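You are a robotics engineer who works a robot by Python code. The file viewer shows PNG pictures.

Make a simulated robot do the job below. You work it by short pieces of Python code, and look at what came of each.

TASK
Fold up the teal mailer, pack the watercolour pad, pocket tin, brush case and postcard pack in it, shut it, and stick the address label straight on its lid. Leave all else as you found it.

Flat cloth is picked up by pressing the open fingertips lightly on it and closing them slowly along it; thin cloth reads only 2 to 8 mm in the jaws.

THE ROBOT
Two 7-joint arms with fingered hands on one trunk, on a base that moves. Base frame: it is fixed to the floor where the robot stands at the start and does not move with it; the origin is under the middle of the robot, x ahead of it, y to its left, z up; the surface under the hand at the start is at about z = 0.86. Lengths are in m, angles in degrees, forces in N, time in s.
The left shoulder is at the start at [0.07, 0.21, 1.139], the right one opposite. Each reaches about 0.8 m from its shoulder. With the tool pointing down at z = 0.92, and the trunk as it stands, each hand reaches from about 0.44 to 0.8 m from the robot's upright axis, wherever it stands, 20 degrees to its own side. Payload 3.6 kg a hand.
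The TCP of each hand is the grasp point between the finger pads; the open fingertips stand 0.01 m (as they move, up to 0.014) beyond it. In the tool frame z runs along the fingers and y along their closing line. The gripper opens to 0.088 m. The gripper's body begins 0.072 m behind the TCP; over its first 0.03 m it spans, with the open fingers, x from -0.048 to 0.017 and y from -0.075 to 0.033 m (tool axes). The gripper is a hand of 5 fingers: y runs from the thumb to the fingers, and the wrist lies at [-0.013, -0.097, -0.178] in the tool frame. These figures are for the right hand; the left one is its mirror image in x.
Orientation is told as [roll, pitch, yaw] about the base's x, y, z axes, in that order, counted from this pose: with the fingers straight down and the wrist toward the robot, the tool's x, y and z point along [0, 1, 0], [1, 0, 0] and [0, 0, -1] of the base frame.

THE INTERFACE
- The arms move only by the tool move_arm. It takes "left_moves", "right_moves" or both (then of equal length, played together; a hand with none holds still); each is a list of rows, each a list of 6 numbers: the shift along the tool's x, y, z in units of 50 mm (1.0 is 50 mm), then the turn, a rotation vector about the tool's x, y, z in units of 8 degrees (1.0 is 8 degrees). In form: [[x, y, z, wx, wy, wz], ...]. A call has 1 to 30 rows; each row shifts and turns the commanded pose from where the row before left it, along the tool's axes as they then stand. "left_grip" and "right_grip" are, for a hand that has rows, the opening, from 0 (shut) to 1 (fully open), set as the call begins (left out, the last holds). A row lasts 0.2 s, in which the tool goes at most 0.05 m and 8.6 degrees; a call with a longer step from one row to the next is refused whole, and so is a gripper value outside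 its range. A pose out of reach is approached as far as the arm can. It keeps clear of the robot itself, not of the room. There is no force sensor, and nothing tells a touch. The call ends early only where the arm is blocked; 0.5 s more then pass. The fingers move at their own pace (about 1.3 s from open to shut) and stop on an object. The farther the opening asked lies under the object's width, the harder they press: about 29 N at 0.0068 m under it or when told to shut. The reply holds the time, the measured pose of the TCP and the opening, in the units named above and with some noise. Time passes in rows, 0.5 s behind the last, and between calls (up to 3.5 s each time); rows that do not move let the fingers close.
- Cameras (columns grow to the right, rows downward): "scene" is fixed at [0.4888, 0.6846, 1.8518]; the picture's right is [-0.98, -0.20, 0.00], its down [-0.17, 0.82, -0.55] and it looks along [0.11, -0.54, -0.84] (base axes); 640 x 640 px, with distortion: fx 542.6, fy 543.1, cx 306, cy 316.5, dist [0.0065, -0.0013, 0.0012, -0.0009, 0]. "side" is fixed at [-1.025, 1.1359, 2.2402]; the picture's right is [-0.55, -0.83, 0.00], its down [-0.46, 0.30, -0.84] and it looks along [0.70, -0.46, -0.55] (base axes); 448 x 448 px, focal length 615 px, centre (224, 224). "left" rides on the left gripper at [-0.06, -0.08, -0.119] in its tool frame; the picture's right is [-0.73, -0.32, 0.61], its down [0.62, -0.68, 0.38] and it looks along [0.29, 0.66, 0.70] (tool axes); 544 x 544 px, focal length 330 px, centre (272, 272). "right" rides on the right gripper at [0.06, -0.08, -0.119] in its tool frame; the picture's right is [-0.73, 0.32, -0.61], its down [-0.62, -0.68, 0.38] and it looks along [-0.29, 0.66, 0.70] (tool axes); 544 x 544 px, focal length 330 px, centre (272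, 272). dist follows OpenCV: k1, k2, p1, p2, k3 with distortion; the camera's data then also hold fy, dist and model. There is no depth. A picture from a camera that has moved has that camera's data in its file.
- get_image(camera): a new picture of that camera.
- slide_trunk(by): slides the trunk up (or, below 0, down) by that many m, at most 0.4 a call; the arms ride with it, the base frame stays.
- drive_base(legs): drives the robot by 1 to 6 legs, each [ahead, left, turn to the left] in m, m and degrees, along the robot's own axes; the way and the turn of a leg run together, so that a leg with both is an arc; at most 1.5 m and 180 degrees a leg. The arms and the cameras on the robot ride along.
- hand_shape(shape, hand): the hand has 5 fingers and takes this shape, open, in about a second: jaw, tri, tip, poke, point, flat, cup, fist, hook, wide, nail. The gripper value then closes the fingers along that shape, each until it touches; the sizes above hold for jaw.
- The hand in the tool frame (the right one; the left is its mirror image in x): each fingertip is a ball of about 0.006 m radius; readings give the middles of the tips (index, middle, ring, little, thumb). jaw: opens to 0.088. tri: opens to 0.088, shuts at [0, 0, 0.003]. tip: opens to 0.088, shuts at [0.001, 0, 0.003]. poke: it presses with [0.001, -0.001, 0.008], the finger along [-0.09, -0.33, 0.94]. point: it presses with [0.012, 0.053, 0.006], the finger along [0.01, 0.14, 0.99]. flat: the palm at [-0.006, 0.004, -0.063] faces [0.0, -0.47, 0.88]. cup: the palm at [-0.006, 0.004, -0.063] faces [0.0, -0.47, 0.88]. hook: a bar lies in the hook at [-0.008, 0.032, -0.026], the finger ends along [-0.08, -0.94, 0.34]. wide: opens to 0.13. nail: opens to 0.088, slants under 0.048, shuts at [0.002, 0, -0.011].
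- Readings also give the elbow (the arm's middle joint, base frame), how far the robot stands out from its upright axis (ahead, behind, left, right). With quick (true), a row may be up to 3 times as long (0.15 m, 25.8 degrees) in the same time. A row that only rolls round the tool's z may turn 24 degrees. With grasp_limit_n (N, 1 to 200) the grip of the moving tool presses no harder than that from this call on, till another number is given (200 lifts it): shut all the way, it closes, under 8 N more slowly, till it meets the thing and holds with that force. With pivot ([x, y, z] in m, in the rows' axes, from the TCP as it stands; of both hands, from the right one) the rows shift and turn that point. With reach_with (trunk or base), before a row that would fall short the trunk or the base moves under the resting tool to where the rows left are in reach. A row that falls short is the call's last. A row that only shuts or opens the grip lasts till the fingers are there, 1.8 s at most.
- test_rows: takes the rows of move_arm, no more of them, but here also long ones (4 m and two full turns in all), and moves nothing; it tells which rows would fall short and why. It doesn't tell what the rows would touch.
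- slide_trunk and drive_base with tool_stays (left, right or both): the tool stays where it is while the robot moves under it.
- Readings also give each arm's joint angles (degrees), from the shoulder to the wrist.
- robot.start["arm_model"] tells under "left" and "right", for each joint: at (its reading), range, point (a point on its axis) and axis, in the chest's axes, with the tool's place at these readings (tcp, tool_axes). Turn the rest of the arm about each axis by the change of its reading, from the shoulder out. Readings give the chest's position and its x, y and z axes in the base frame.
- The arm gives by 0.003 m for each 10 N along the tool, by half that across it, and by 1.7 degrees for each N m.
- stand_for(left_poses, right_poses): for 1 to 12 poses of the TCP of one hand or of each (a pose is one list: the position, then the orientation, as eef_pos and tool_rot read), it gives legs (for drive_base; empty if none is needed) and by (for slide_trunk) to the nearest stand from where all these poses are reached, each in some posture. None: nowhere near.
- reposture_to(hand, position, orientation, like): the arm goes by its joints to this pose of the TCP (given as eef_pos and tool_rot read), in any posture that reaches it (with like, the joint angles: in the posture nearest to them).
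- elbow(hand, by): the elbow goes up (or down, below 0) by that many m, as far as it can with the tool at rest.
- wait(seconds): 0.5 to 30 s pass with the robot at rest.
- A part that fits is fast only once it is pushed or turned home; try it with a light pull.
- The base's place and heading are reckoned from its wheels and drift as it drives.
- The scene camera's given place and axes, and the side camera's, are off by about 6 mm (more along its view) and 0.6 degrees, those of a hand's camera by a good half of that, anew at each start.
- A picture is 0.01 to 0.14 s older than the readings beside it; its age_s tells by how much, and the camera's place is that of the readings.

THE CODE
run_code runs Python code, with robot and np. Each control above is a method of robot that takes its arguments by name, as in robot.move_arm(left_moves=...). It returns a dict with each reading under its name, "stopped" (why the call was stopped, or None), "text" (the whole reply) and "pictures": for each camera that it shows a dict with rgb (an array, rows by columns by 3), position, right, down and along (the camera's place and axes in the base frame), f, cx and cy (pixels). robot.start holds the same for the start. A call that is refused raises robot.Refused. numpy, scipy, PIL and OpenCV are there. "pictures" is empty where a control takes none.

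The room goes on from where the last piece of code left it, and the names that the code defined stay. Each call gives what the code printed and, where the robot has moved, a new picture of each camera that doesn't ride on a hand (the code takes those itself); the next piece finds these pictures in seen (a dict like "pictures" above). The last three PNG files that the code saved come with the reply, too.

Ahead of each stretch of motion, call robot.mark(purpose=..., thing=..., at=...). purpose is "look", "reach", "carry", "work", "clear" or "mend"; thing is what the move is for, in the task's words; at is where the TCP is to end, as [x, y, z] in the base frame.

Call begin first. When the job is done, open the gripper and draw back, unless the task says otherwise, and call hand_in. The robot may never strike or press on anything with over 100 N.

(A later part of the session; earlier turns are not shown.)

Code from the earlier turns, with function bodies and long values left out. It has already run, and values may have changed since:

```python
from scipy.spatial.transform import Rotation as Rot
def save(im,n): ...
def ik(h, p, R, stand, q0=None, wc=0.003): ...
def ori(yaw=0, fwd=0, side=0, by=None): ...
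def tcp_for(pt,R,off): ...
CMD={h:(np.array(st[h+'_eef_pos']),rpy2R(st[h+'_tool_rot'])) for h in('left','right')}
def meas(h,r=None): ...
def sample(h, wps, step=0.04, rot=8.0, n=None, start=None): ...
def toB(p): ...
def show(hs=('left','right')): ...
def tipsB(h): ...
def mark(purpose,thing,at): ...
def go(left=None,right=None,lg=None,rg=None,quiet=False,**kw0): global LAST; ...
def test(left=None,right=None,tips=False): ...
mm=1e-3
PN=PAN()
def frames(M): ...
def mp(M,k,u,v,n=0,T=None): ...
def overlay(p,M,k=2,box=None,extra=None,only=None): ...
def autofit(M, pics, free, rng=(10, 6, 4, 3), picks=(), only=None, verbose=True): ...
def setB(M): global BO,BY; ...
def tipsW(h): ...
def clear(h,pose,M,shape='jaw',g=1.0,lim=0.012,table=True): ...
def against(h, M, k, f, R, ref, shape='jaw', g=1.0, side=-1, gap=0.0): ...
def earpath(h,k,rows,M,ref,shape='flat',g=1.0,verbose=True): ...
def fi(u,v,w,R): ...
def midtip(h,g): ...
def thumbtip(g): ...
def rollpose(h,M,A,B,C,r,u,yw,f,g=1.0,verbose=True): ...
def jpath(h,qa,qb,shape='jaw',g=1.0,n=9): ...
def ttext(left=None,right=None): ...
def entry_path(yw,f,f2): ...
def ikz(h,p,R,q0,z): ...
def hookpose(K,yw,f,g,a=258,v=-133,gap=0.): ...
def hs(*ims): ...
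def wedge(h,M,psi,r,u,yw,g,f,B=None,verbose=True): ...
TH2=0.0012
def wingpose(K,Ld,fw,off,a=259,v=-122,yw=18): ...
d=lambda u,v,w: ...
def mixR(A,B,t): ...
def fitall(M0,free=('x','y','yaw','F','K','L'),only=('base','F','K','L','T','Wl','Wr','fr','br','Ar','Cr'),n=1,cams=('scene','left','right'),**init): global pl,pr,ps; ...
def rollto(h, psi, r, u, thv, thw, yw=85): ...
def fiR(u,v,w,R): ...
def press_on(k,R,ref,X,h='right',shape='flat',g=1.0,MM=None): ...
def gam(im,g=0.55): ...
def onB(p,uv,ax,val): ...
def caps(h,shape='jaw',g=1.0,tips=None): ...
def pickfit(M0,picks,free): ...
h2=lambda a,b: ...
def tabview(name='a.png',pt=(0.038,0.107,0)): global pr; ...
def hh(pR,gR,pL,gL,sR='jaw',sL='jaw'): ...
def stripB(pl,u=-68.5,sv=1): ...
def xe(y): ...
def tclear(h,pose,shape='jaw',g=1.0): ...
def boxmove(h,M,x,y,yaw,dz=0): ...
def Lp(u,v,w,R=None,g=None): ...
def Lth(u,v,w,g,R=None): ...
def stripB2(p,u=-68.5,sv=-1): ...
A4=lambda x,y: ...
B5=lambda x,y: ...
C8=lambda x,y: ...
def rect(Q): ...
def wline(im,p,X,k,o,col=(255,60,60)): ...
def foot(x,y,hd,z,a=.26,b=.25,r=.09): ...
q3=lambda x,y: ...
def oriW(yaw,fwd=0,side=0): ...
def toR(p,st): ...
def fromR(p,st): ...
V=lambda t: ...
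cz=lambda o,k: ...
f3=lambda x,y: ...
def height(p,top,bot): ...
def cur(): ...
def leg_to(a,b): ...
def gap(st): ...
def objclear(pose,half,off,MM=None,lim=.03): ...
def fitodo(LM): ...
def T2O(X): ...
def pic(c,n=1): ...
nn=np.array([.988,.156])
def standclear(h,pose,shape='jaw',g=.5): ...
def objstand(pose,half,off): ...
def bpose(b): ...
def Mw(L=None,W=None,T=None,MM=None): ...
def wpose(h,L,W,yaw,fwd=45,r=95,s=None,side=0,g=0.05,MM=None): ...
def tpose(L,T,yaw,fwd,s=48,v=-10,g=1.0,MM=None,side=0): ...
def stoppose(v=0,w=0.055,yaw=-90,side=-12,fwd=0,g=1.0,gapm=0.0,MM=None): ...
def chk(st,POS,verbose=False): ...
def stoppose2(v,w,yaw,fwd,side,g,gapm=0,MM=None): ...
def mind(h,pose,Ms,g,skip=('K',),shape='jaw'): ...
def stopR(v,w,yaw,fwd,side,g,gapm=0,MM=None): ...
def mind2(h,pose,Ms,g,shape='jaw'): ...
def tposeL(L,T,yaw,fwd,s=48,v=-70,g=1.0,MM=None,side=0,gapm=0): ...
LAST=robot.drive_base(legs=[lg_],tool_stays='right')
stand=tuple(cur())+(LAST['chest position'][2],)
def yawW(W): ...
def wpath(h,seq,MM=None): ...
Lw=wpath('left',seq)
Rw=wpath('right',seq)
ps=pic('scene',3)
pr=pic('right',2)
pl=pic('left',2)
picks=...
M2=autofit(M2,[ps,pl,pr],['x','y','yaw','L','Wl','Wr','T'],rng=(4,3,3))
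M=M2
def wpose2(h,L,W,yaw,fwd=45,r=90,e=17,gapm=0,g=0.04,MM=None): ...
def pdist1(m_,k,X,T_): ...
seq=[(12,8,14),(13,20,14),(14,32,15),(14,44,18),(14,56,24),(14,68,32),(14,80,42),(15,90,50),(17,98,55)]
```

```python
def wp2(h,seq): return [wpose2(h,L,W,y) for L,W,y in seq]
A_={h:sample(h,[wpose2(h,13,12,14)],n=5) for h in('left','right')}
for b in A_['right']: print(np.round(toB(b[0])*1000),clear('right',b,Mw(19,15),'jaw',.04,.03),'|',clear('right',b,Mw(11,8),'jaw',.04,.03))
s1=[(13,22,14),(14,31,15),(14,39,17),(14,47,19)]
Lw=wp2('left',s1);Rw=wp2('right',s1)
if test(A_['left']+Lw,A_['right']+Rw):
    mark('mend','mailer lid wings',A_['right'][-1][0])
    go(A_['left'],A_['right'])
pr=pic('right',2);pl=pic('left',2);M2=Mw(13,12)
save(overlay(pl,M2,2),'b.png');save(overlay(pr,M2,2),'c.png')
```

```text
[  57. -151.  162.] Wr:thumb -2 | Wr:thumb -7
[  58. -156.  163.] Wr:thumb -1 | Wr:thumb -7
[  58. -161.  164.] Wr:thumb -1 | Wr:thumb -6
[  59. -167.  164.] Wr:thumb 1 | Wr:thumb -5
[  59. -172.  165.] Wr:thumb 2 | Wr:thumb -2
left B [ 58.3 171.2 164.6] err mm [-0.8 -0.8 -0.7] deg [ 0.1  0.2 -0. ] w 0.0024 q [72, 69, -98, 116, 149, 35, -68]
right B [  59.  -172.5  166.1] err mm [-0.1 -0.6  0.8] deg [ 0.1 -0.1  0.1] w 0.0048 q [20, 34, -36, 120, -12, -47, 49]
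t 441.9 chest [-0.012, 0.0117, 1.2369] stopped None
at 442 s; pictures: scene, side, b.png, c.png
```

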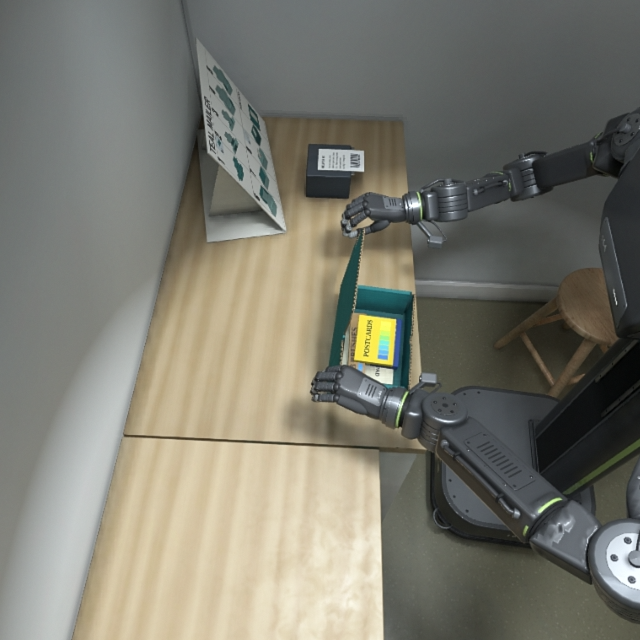

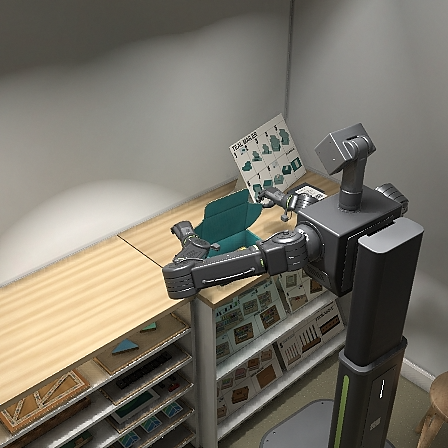

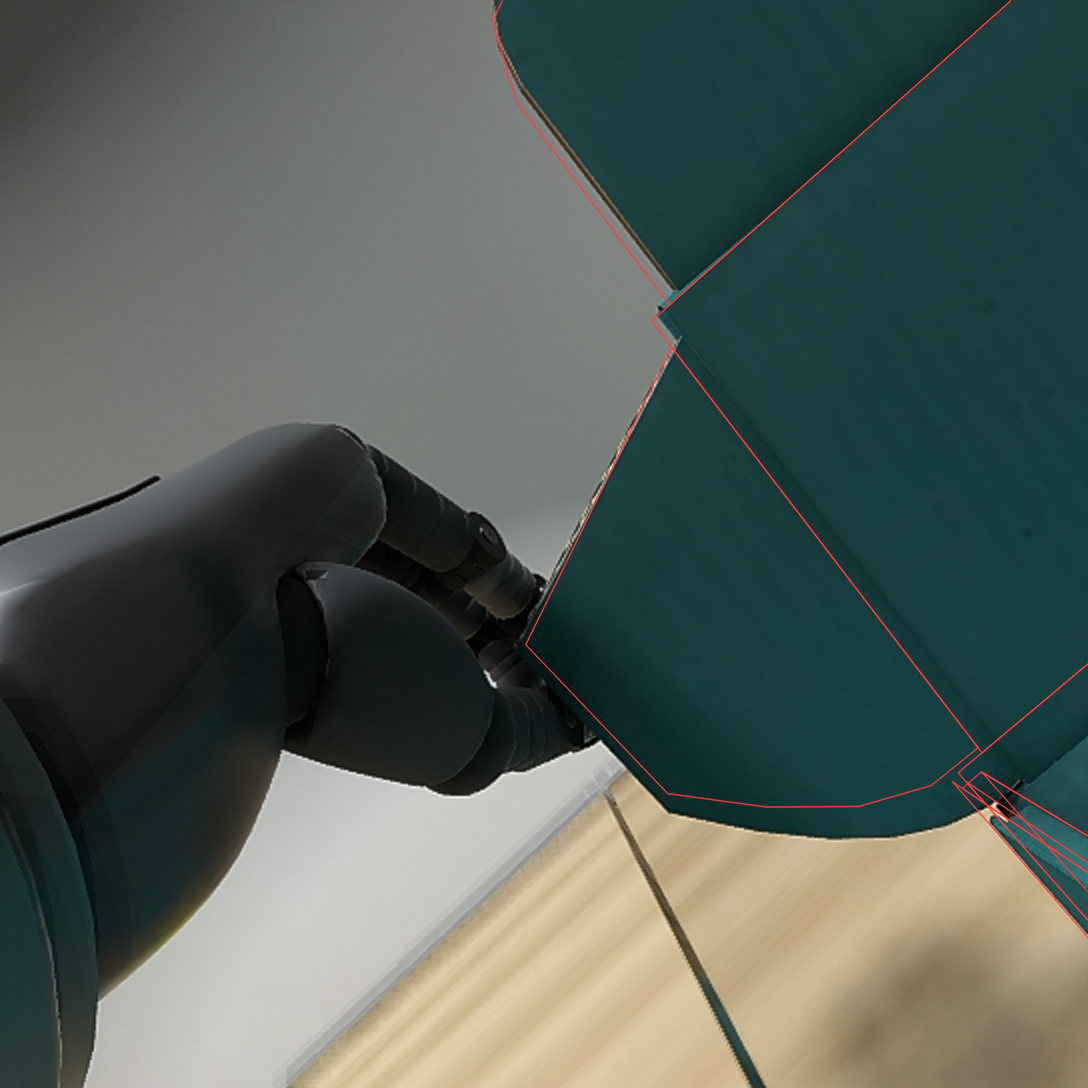

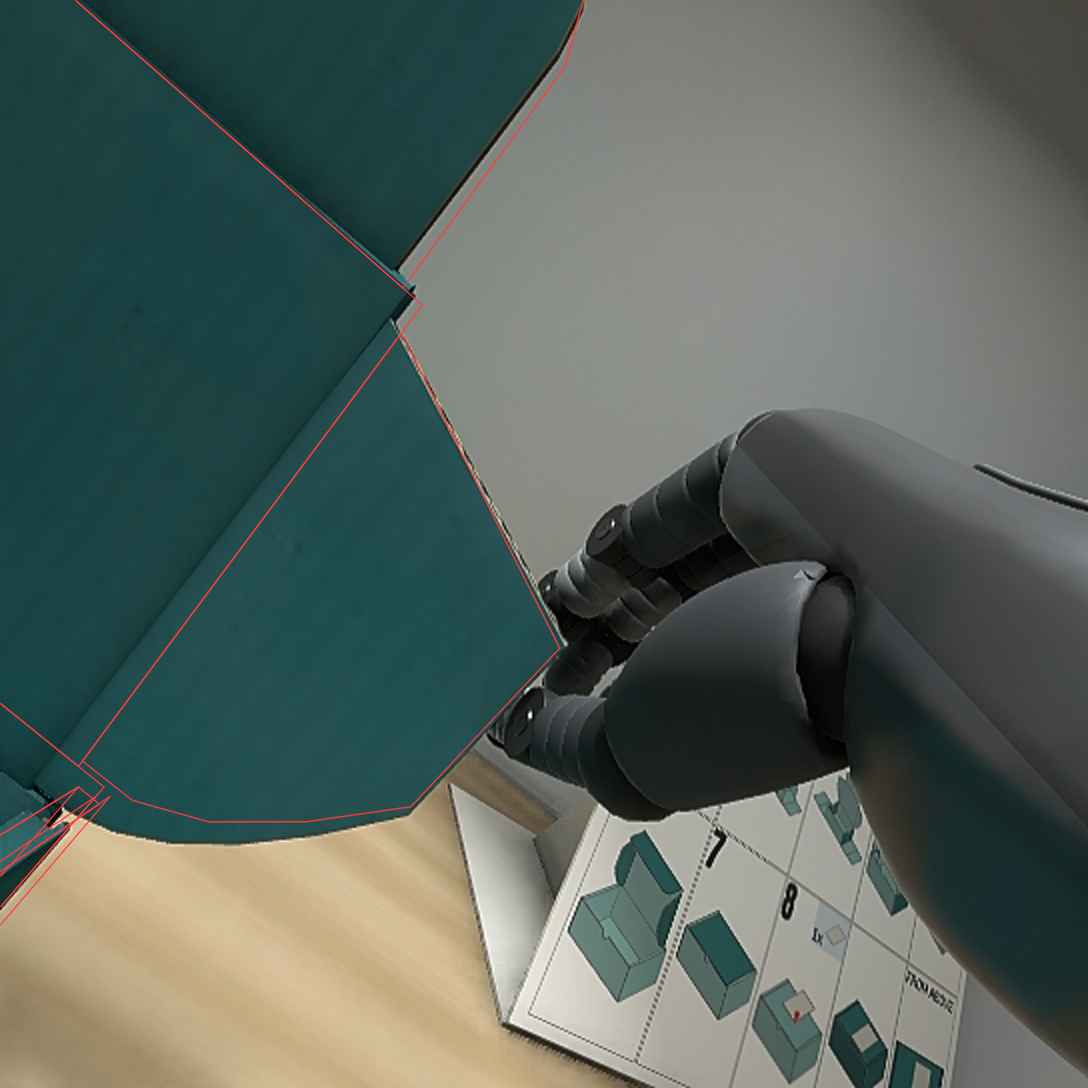

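```python
ps=pic('scene',4)
M2=dict(M);M2['x']-=0.009;M2['L']=10;M2['Wl']=M2['Wr']=10
M2=autofit(M2,[ps,pl,pr],['x','y','yaw','L','Wl','Wr','T'],rng=(6,4,3))
save(overlay(ps,M2,5,(290,190,450,440)),'a.png');save(overlay(pl,M2,2),'b.png');save(overlay(pr,M2,2),'c.png')
for h in('left','right'):
    T_=frames(M2)['Wl' if h=='left' else 'Wr'];print(np.round((tipsW(h)[[0,4]]-T_[1])@T_[0]*1000,1));print(clear(h,meas(h),M2,'jaw',0.04))
print('front corners n',[round(float(mp(M2,'base',-72,v)[:2]@nn[:2]),3) for v in(-113,113)],LAST['left_elbow'],LAST['right_elbow'])
```

```text
{'x': np.float64(0.4838), 'y': np.float64(0.1068), 'yaw': np.float64(2.7), 'L': np.float64(10.2), 'Wl': np.float64(13.4), 'Wr': np.float64(12.2), 'T': np.float64(0.1)} n {'F': 31, 'K': 28, 'L': 53, 'T': 47, 'Wl': 25, 'Wr': 41, 'br': 1, 'fr': 5, 'Ar': 20, 'Br': 16, 'Cr': 15, 'Al': 5, 'Bl': 1} med 0.31
[[238.2 157.8 -31.9]
 [229.  167.3 -21.9]]
Wl:thumb 0
[[ 240.6 -161.6  -29.4]
 [ 232.6 -171.5  -20. ]]
Wr:thumb 2
front corners n [0.411, 0.435] [0.1511, 0.5105, 1.1894] [0.1932, -0.3402, 0.9944]
at 442 s; pictures: a.png, b.png, c.png
```

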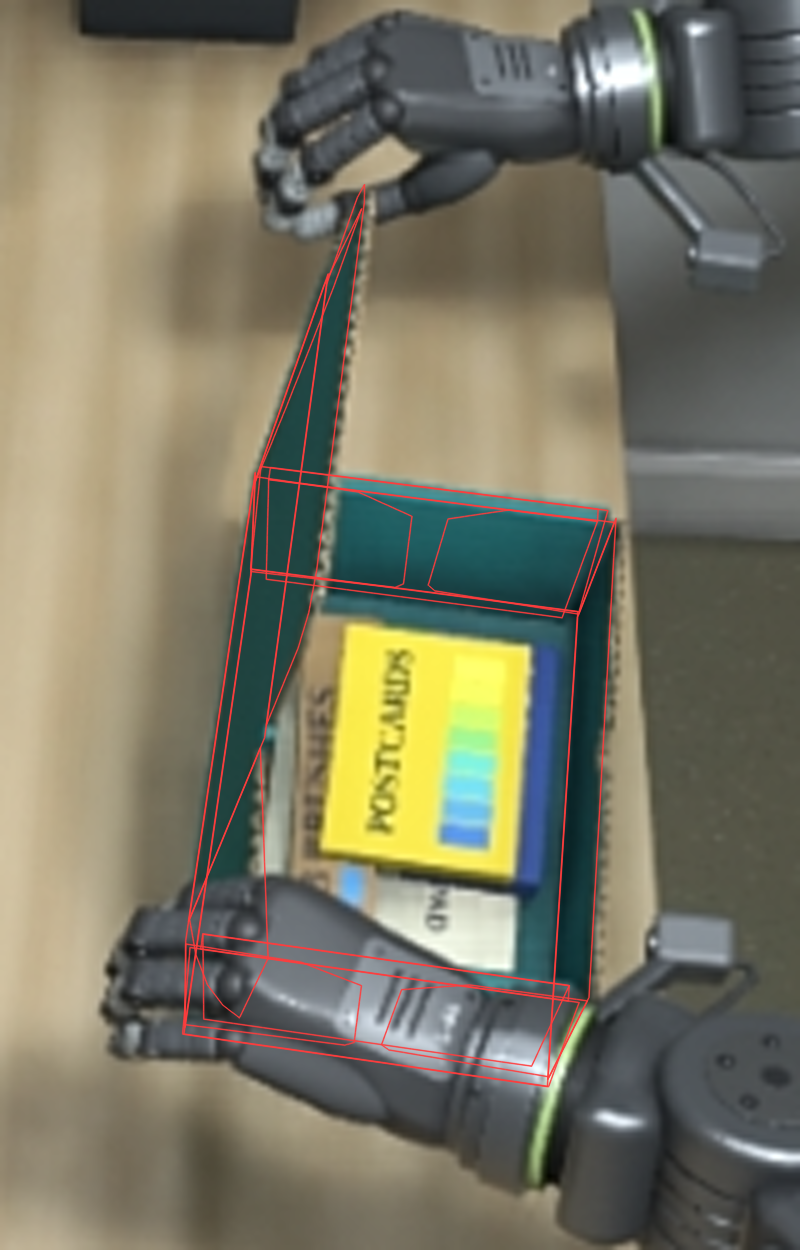

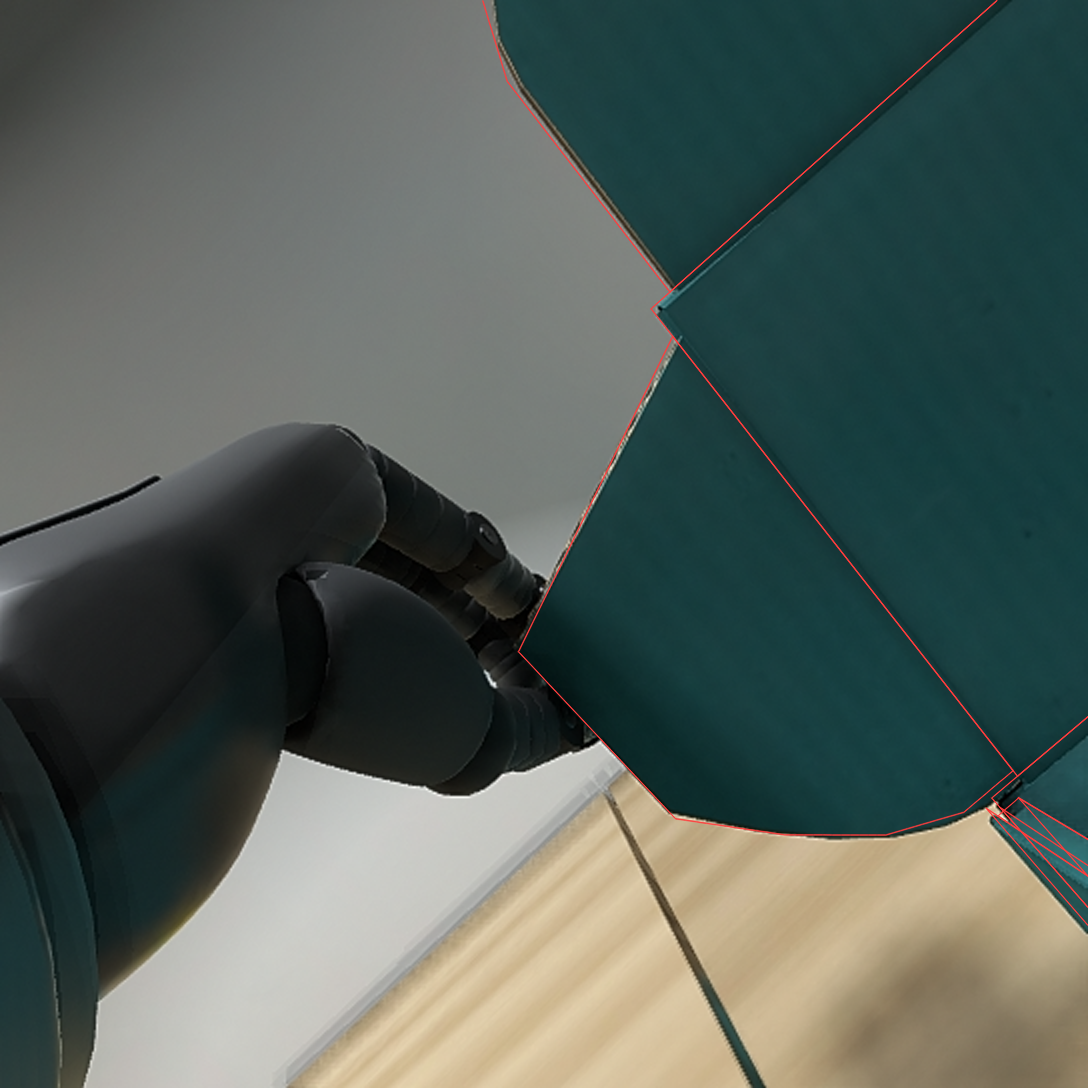

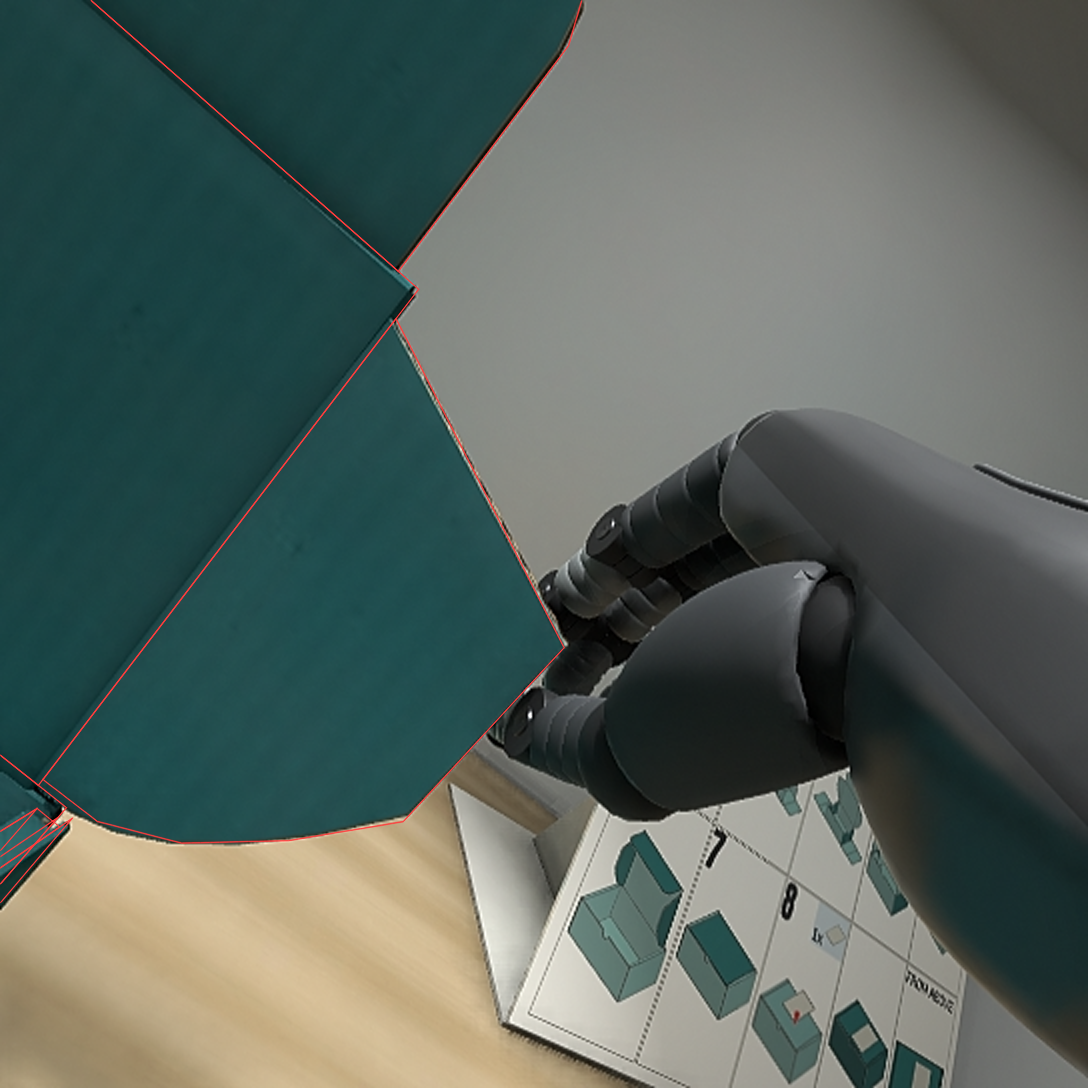

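```python
M=M2;M['T']=0;setB(M)
def shifted(du,MM=None):
    m_=dict(MM or M);m_['x']+=du*mm*np.cos(np.radians(m_['yaw']));m_['y']+=du*mm*np.sin(np.radians(m_['yaw']));return m_
def wp3(h,seq): return [wpose2(h,L,W,y,e=e,MM=shifted(du)) for L,W,y,e,du in seq]
s1=[(10,20,14,24,2),(10,28,14,23,5),(10,35,15,23,8),(10,42,17,22,11),(10,48,19,22,13)]
Lw=wp3('left',s1);Rw=wp3('right',s1);show()
for a,b in zip(Lw,Rw): print(np.round(toB(a[0])*1000),np.round(toB(b[0])*1000))
if test(Lw,Rw):
    mark('work','mailer lid wings',wpose2('right',50,98,55)[0])
    go(Lw,Rw)
ps=pic('scene',3);pr=pic('right',2);pl=pic('left',2);M2=Mw(10,48,MM=shifted(13))
save(overlay(ps,M2,5,(290,190,450,440)),'a.png');save(overlay(pl,M2,2),'b.png');save(overlay(pr,M2,2),'c.png')
```

```text
left B [ 72.6 170.4 164.6] err mm [-0.8 -0.8 -0.7] deg [ 0.1  0.2 -0. ] w 0.0024 q [72, 69, -98, 116, 149, 35, -68]
right B [  70.8 -173.3  166.1] err mm [-0.1 -0.6  0.8] deg [ 0.1 -0.1  0.1] w 0.0048 q [20, 34, -36, 120, -12, -47, 49]
t 441.9 chest [-0.012, 0.0117, 1.2369] stopped None
[ 64. 169. 166.] [  64. -169.  166.]
[ 58. 165. 164.] [  58. -165.  164.]
[ 54. 160. 163.] [  54. -160.  163.]
[ 50. 155. 162.] [  50. -155.  162.]
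[ 47. 149. 162.] [  47. -149.  162.]
left B [ 45.4 148.6 162.3] err mm [-1.7 -0.9  0.7] deg [0.  0.1 0.2] w 0.0035 q [71, 70, -98, 120, 146, 34, -68]
right B [  46.4 -150.1  163.7] err mm [-0.6 -0.7  2.1] deg [-0.3  0.1 -0.1] w 0.0032 q [19, 35, -38, 124, -10, -45, 48]
t 443.6 chest [-0.0132, 0.0123, 1.2377] stopped None
at 444 s; pictures: scene, side, a.png, b.png, c.png
```

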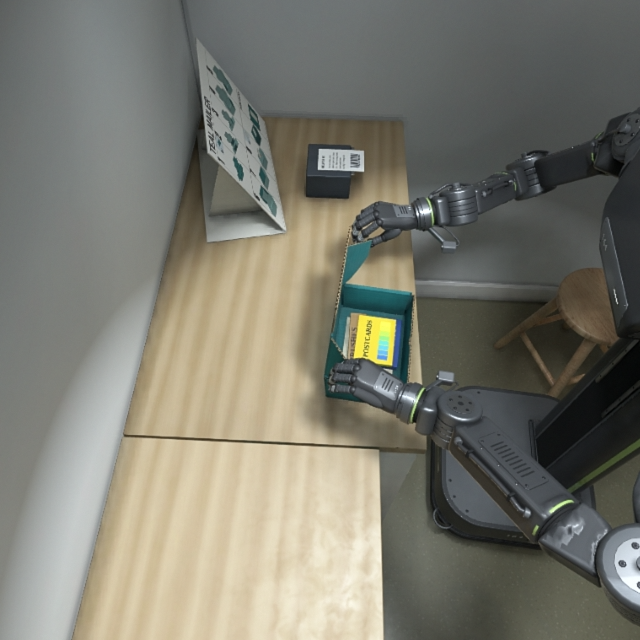

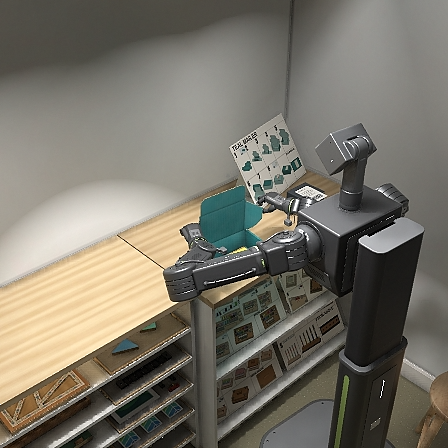

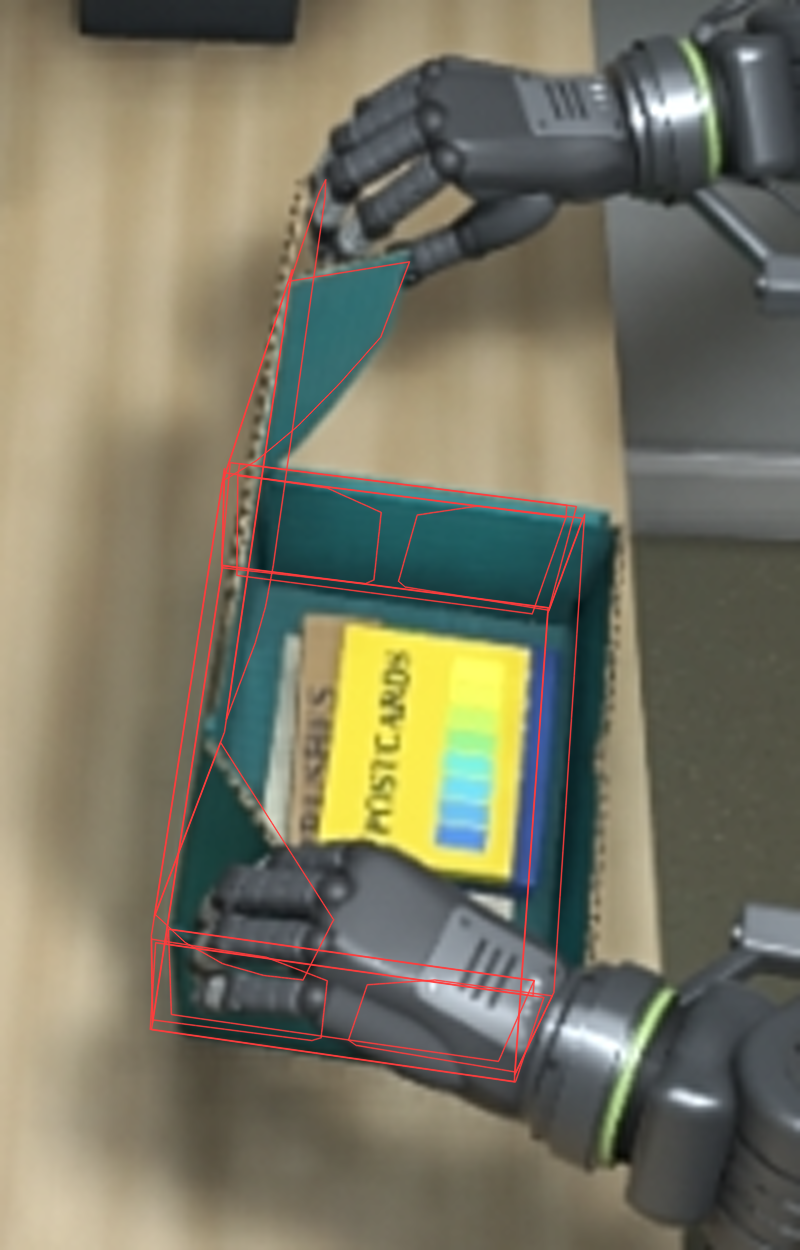

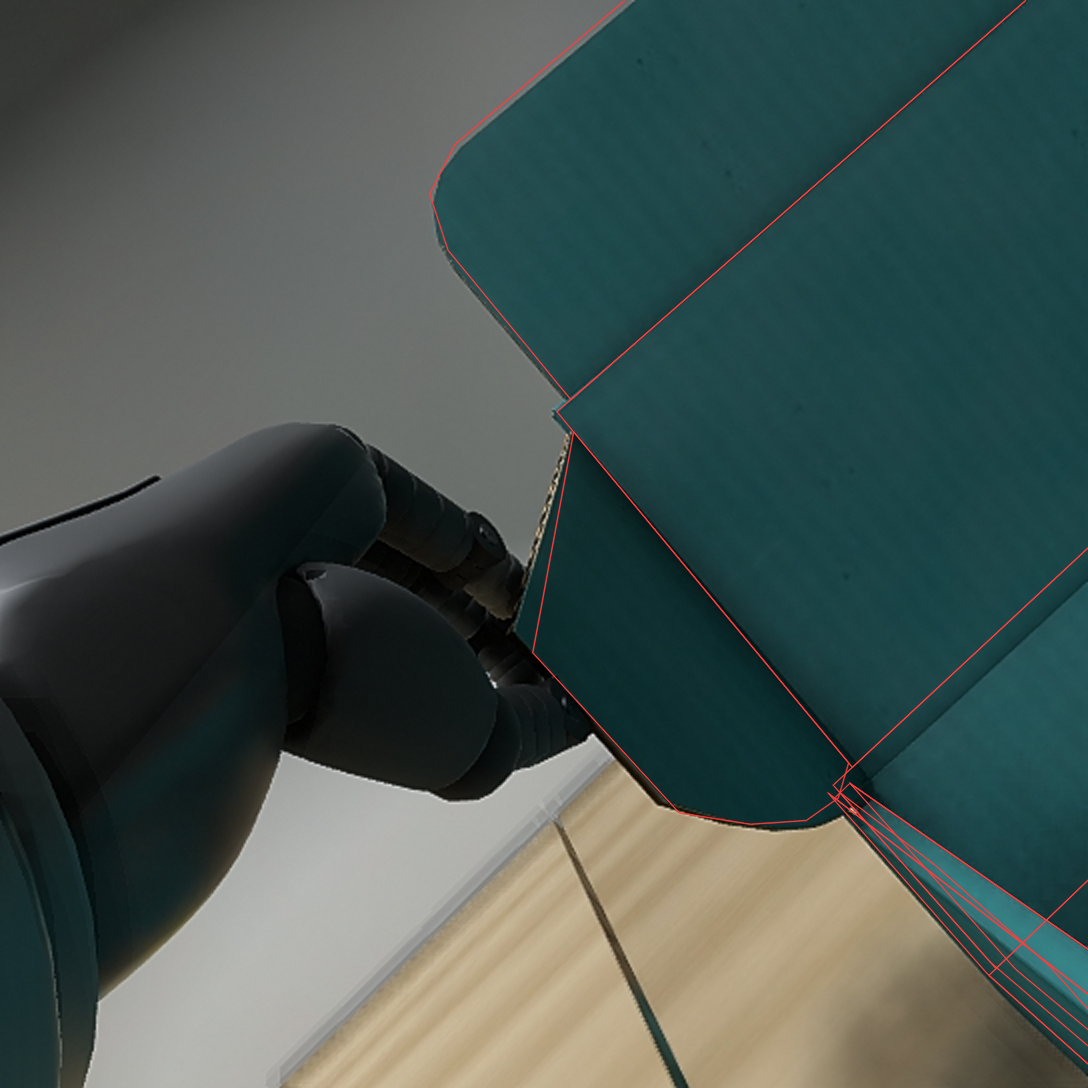

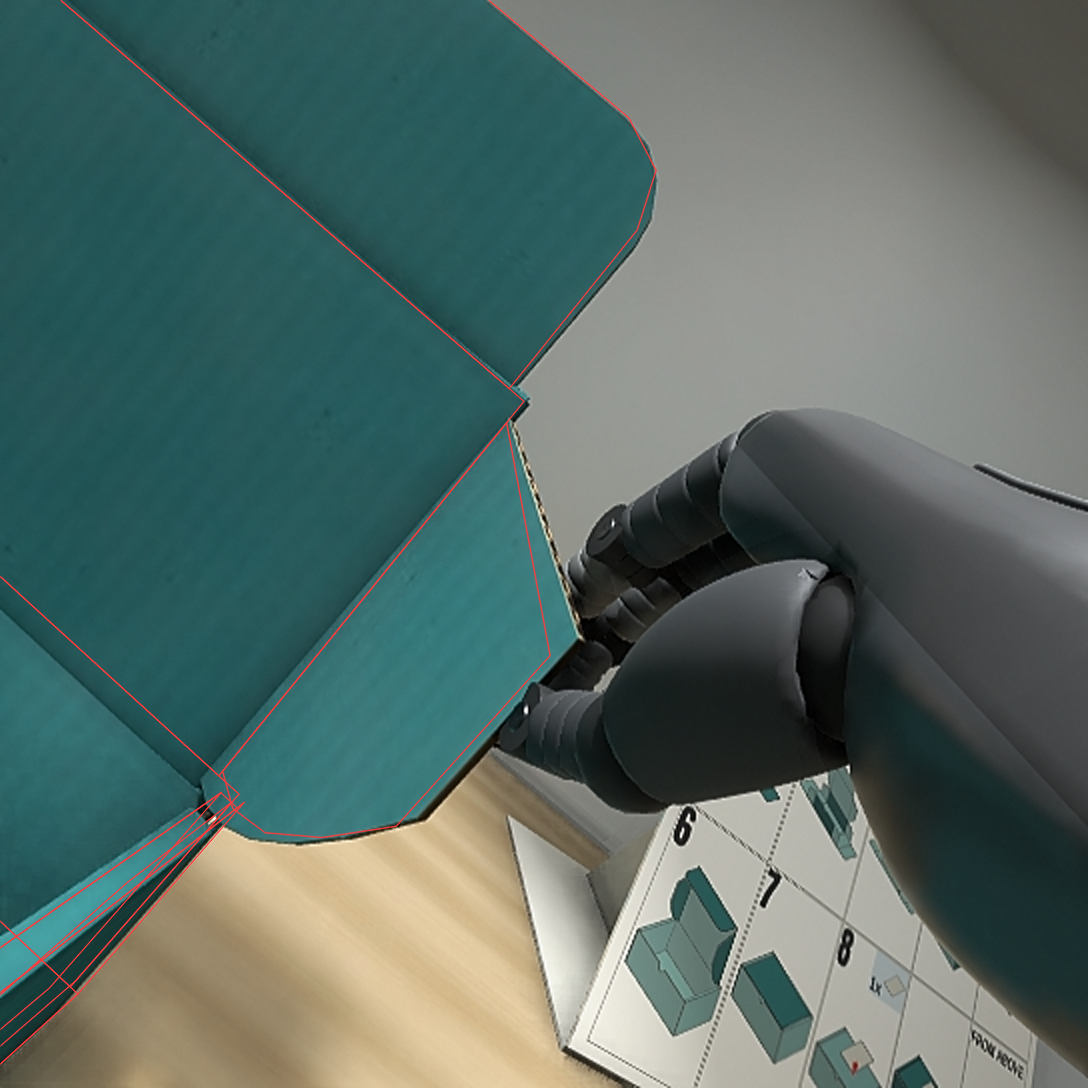

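```python
M2=Mw(3,44);M2=autofit(M2,[ps,pl,pr],['x','y','yaw','L','Wl','Wr','T'],rng=(4,3,3))
s2=[(9,56,23,22,13),(9,65,29,21,13),(9,74,36,20,13),(9,83,43,19,13),(10,92,49,18,13),(11,100,53,18,13),(12,105,55,18,13)]
Lw=wp3('left',s2);Rw=wp3('right',s2)
for a,b in zip(Lw,Rw): print(np.round(toB(a[0])*1000),np.round(toB(b[0])*1000))
if test(Lw,Rw): go(Lw,Rw)
ps=pic('scene',3);pr=pic('right',2);pl=pic('left',2);M2=Mw(6,100)
save(overlay(ps,M2,5,(290,190,450,440)),'a.png');save(overlay(pl,M2,2),'b.png');save(overlay(pr,M2,2),'c.png')
print(np.round(tipsB('left')*1000),np.round(tipsB('right')*1000))
```

```text
{'x': np.float64(0.4861), 'y': np.float64(0.1082), 'yaw': np.float64(1.6), 'L': np.float64(5.3), 'Wl': np.float64(48.8), 'Wr': np.float64(43.2), 'T': np.float64(-0.5)} n {'base': 23, 'F': 29, 'K': 32, 'L': 44, 'T': 27, 'Wl': 38, 'bl': 4, 'Al': 27, 'Wr': 60, 'br': 4, 'fr': 6, 'Ar': 30, 'Br': 20, 'Cr': 26, 'Bl': 2} med 0.71
[ 43. 141. 162.] [  43. -141.  162.]
[ 39. 134. 161.] [  39. -134.  161.]
[ 34. 129. 160.] [  34. -129.  160.]
[ 30. 124. 160.] [  30. -124.  160.]
[ 25. 117. 158.] [  25. -117.  158.]
[ 23. 110. 157.] [  23. -110.  157.]
[ 21. 105. 156.] [  21. -105.  156.]
left B [ 21.4 105.3 157.2] err mm [ 0.1 -0.1  1.2] deg [0.1 0.1 0.2] w 0.0035 q [80, 67, -108, 105, 35, 22, 39]
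right B [  22.3 -106.   158.8] err mm [ 1.  -0.7  2.8] deg [ 0.   0.1 -0.1] w 0.0043 q [49, 53, -70, 112, 28, -5, 35]
t 446.0 chest [-0.0118, 0.0127, 1.2401] stopped None
[[ 21.  95. 161.]
 [ 32. 104. 161.]
 [ 44. 114. 163.]
 [ 51. 126. 171.]
 [ 19. 109. 148.]] [[  23.  -97.  162.]
 [  34. -105.  163.]
 [  45. -113.  165.]
 [  51. -126.  173.]
 [  20. -110.  151.]]
at 446 s; pictures: scene, side, a.png, b.png, c.png
```

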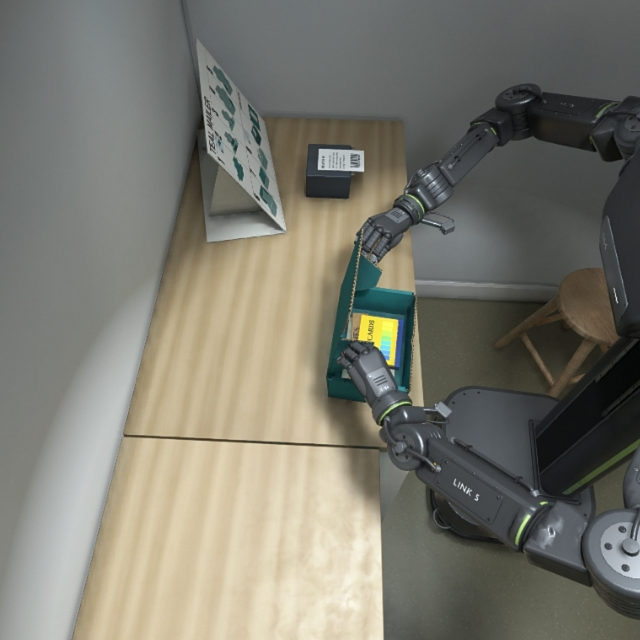

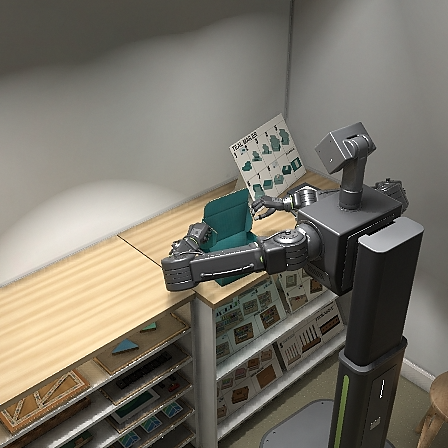

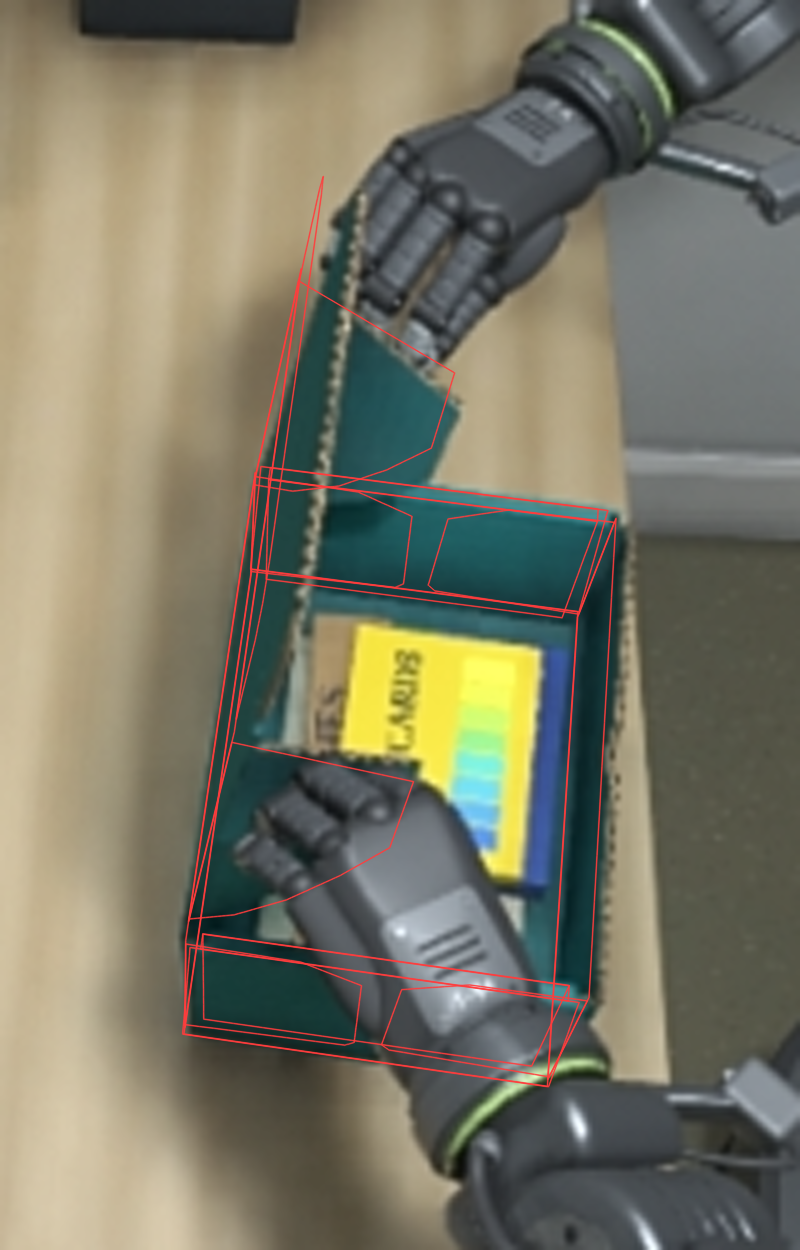

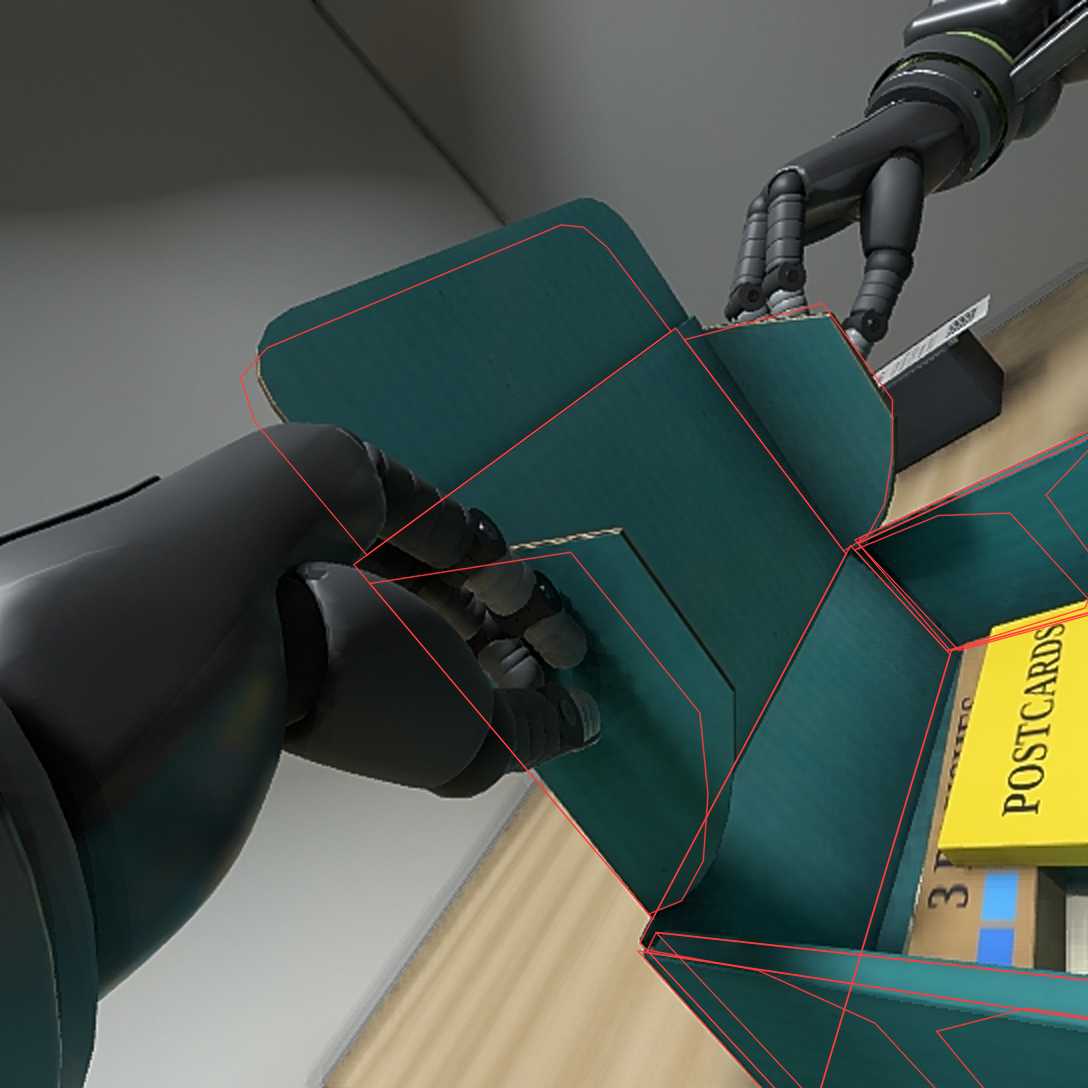

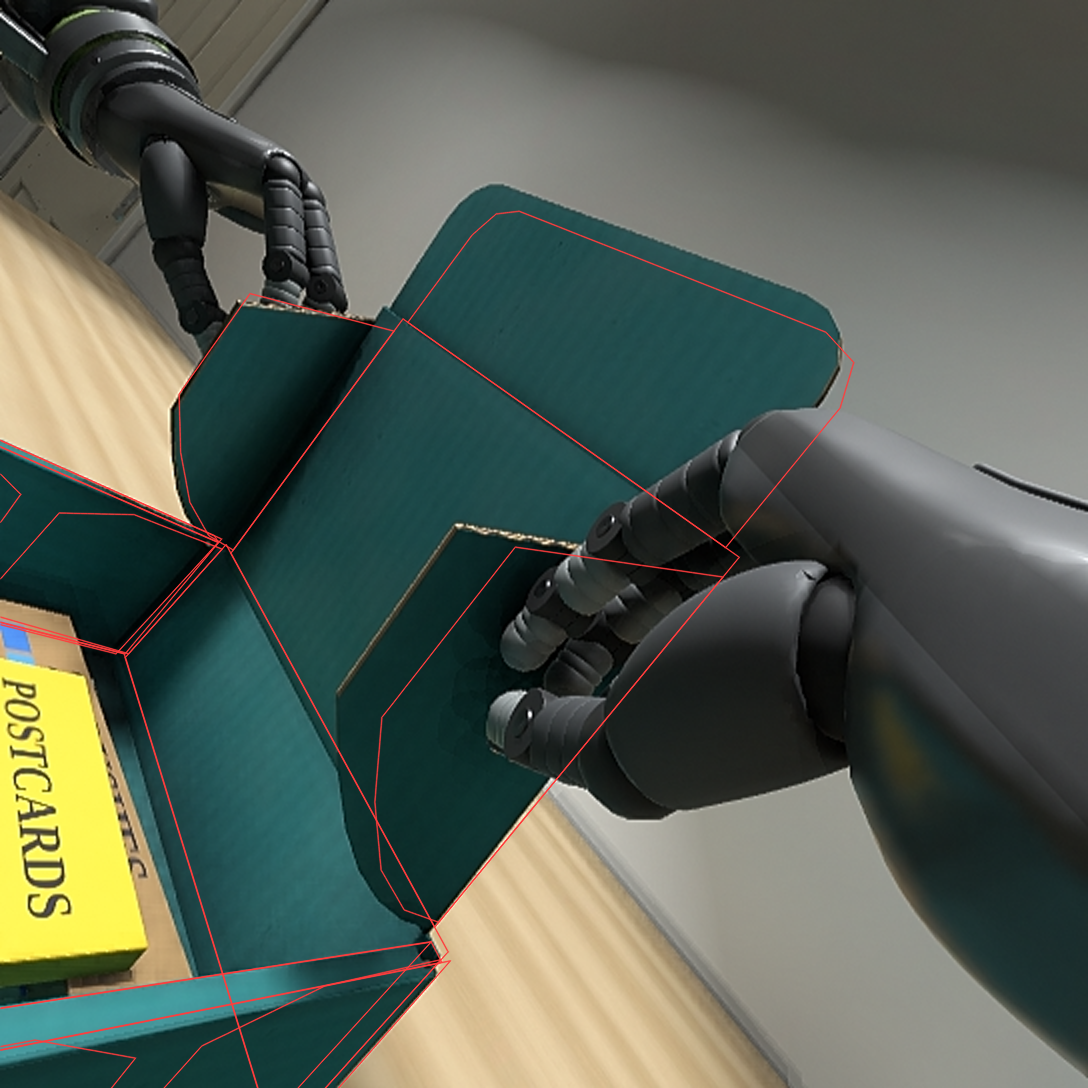

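```python
M2=Mw(10,110);M2['x']-=0.002
M2=autofit(M2,[ps,pl,pr],['x','y','yaw','L','Wl','Wr','T'],rng=(4,3,3))
save(overlay(pl,M2,2),'b.png');save(overlay(pr,M2,2),'c.png')
for h in('left','right'):
    T_=frames(M2)['Wl' if h=='left' else 'Wr'];print(np.round((tipsW(h)[[0,1,4]]-T_[1])@T_[0]*1000,1))
M=M2;M['T']=0;setB(M)
def tiltpath(h,seq):
    T0=frames(M)['L'];p0,R_0=CMD[h];tip=tipsW(h)[0]+(p0-meas(h)[0]);loc=(tip-T0[1])@T0[0];ref=(tip-p0)@R_0;o=[];sg=1 if h=='left' else -1
    for L,du,dv,dfw in seq:
        T1=frames(Mw(L,MM=shifted(du)))['L'];R_=R_0@Rot.from_euler('x',-dfw,degrees=True).as_matrix()
        o.append((tcp_for(T1[0]@loc+T1[1]+d(0,sg*dv*mm,0),R_,ref),R_))
    return o
seq=[(17,0,0,-1),(24,0,0,-2),(31,2,1,-4),(37,8,2,-6),(42,16,2,-8),(46,24,3,-9),(50,32,3,-10),(53,38,3,-10)]
Lw=tiltpath('left',seq);Rw=tiltpath('right',seq)
for a,b,s in zip(Lw,Rw,seq):
    m_=Mw(s[0],MM=shifted(s[1]));print(np.round(toB(a[0])*1000),np.round(toB(b[0])*1000),clear('left',a,m_,'jaw',.04,.015),'|',clear('right',b,m_,'jaw',.04,.015))
print(test(Lw,Rw))
```

```text
{'x': np.float64(0.4828), 'y': np.float64(0.1066), 'yaw': np.float64(2.4), 'L': np.float64(9.4), 'Wl': np.float64(108.7), 'Wr': np.float64(111.9), 'T': np.float64(-2.2)} n {'base': 10, 'F': 31, 'K': 44, 'L': 71, 'T': 24, 'Wl': 38, 'bl': 9, 'fl': 2, 'Al': 38, 'Wr': 59, 'fr': 3, 'Ar': 27, 'Br': 25, 'Cr': 26, 'Bl': 14, 'Cl': 14, 'br': 3} med 0.37
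[[239.8 143.9  -6.8]
 [238.9 130.5 -11.3]
 [227.5 143.2 -21. ]]
[[ 240.5 -140.5   -8.7]
 [ 240.1 -126.8  -12. ]
 [ 229.8 -139.1  -22.5]]
[ 11. 106. 148.] [  12. -105.  149.] Wl:index 0 | L:ring 14, Wr:index 2
[  2. 106. 140.] [   3. -105.  141.] L:ringP 14, Wl:index 0 | L:ringP 13, Wr:index 2
[ -4. 107. 131.] [  -3. -106.  132.] L:middleP 11, Wl:index 1 | L:middleP 9, Wr:index 2
[ -4. 108. 122.] [  -3. -107.  123.] L:middleP 8, Wl:indexP 1 | L:middleP 6, Wr:indexP 1
[ -0. 108. 115.] [   1. -107.  116.] L:middleP 5, Wl:indexP -1 | L:middleP 3, Wr:indexP -1
[  5. 109. 109.] [   6. -108.  110.] L:middleP 4, Wl:indexP -2 | L:middleP 2, T:indexP 14, Wr:indexP -2
[ 11. 109. 102.] [  12. -108.  104.] L:middleP 3, T:indexP 14, Wl:indexP -3, Al:thumb 13, Bl:thumb 13, Cl:thumb 14 | L:middleP 1, T:indexP 13, Wr:indexP -3, Ar:thumb 14, Br:thumb 14, Cr:thumb 15
[ 15. 109.  97.] [  16. -108.   99.] L:middleP 2, T:indexP 14, Wl:indexP -3, fl:thumb 13, Al:thumb 8, Bl:thumb 8, Cl:thumb 9 | L:middleP 1, T:indexP 12, Wr:indexP -4, fr:thumb 15, Ar:thumb 9, Br:thumb 9, Cr:thumb 10
True
at 446 s; pictures: scene, side, b.png, c.png
```

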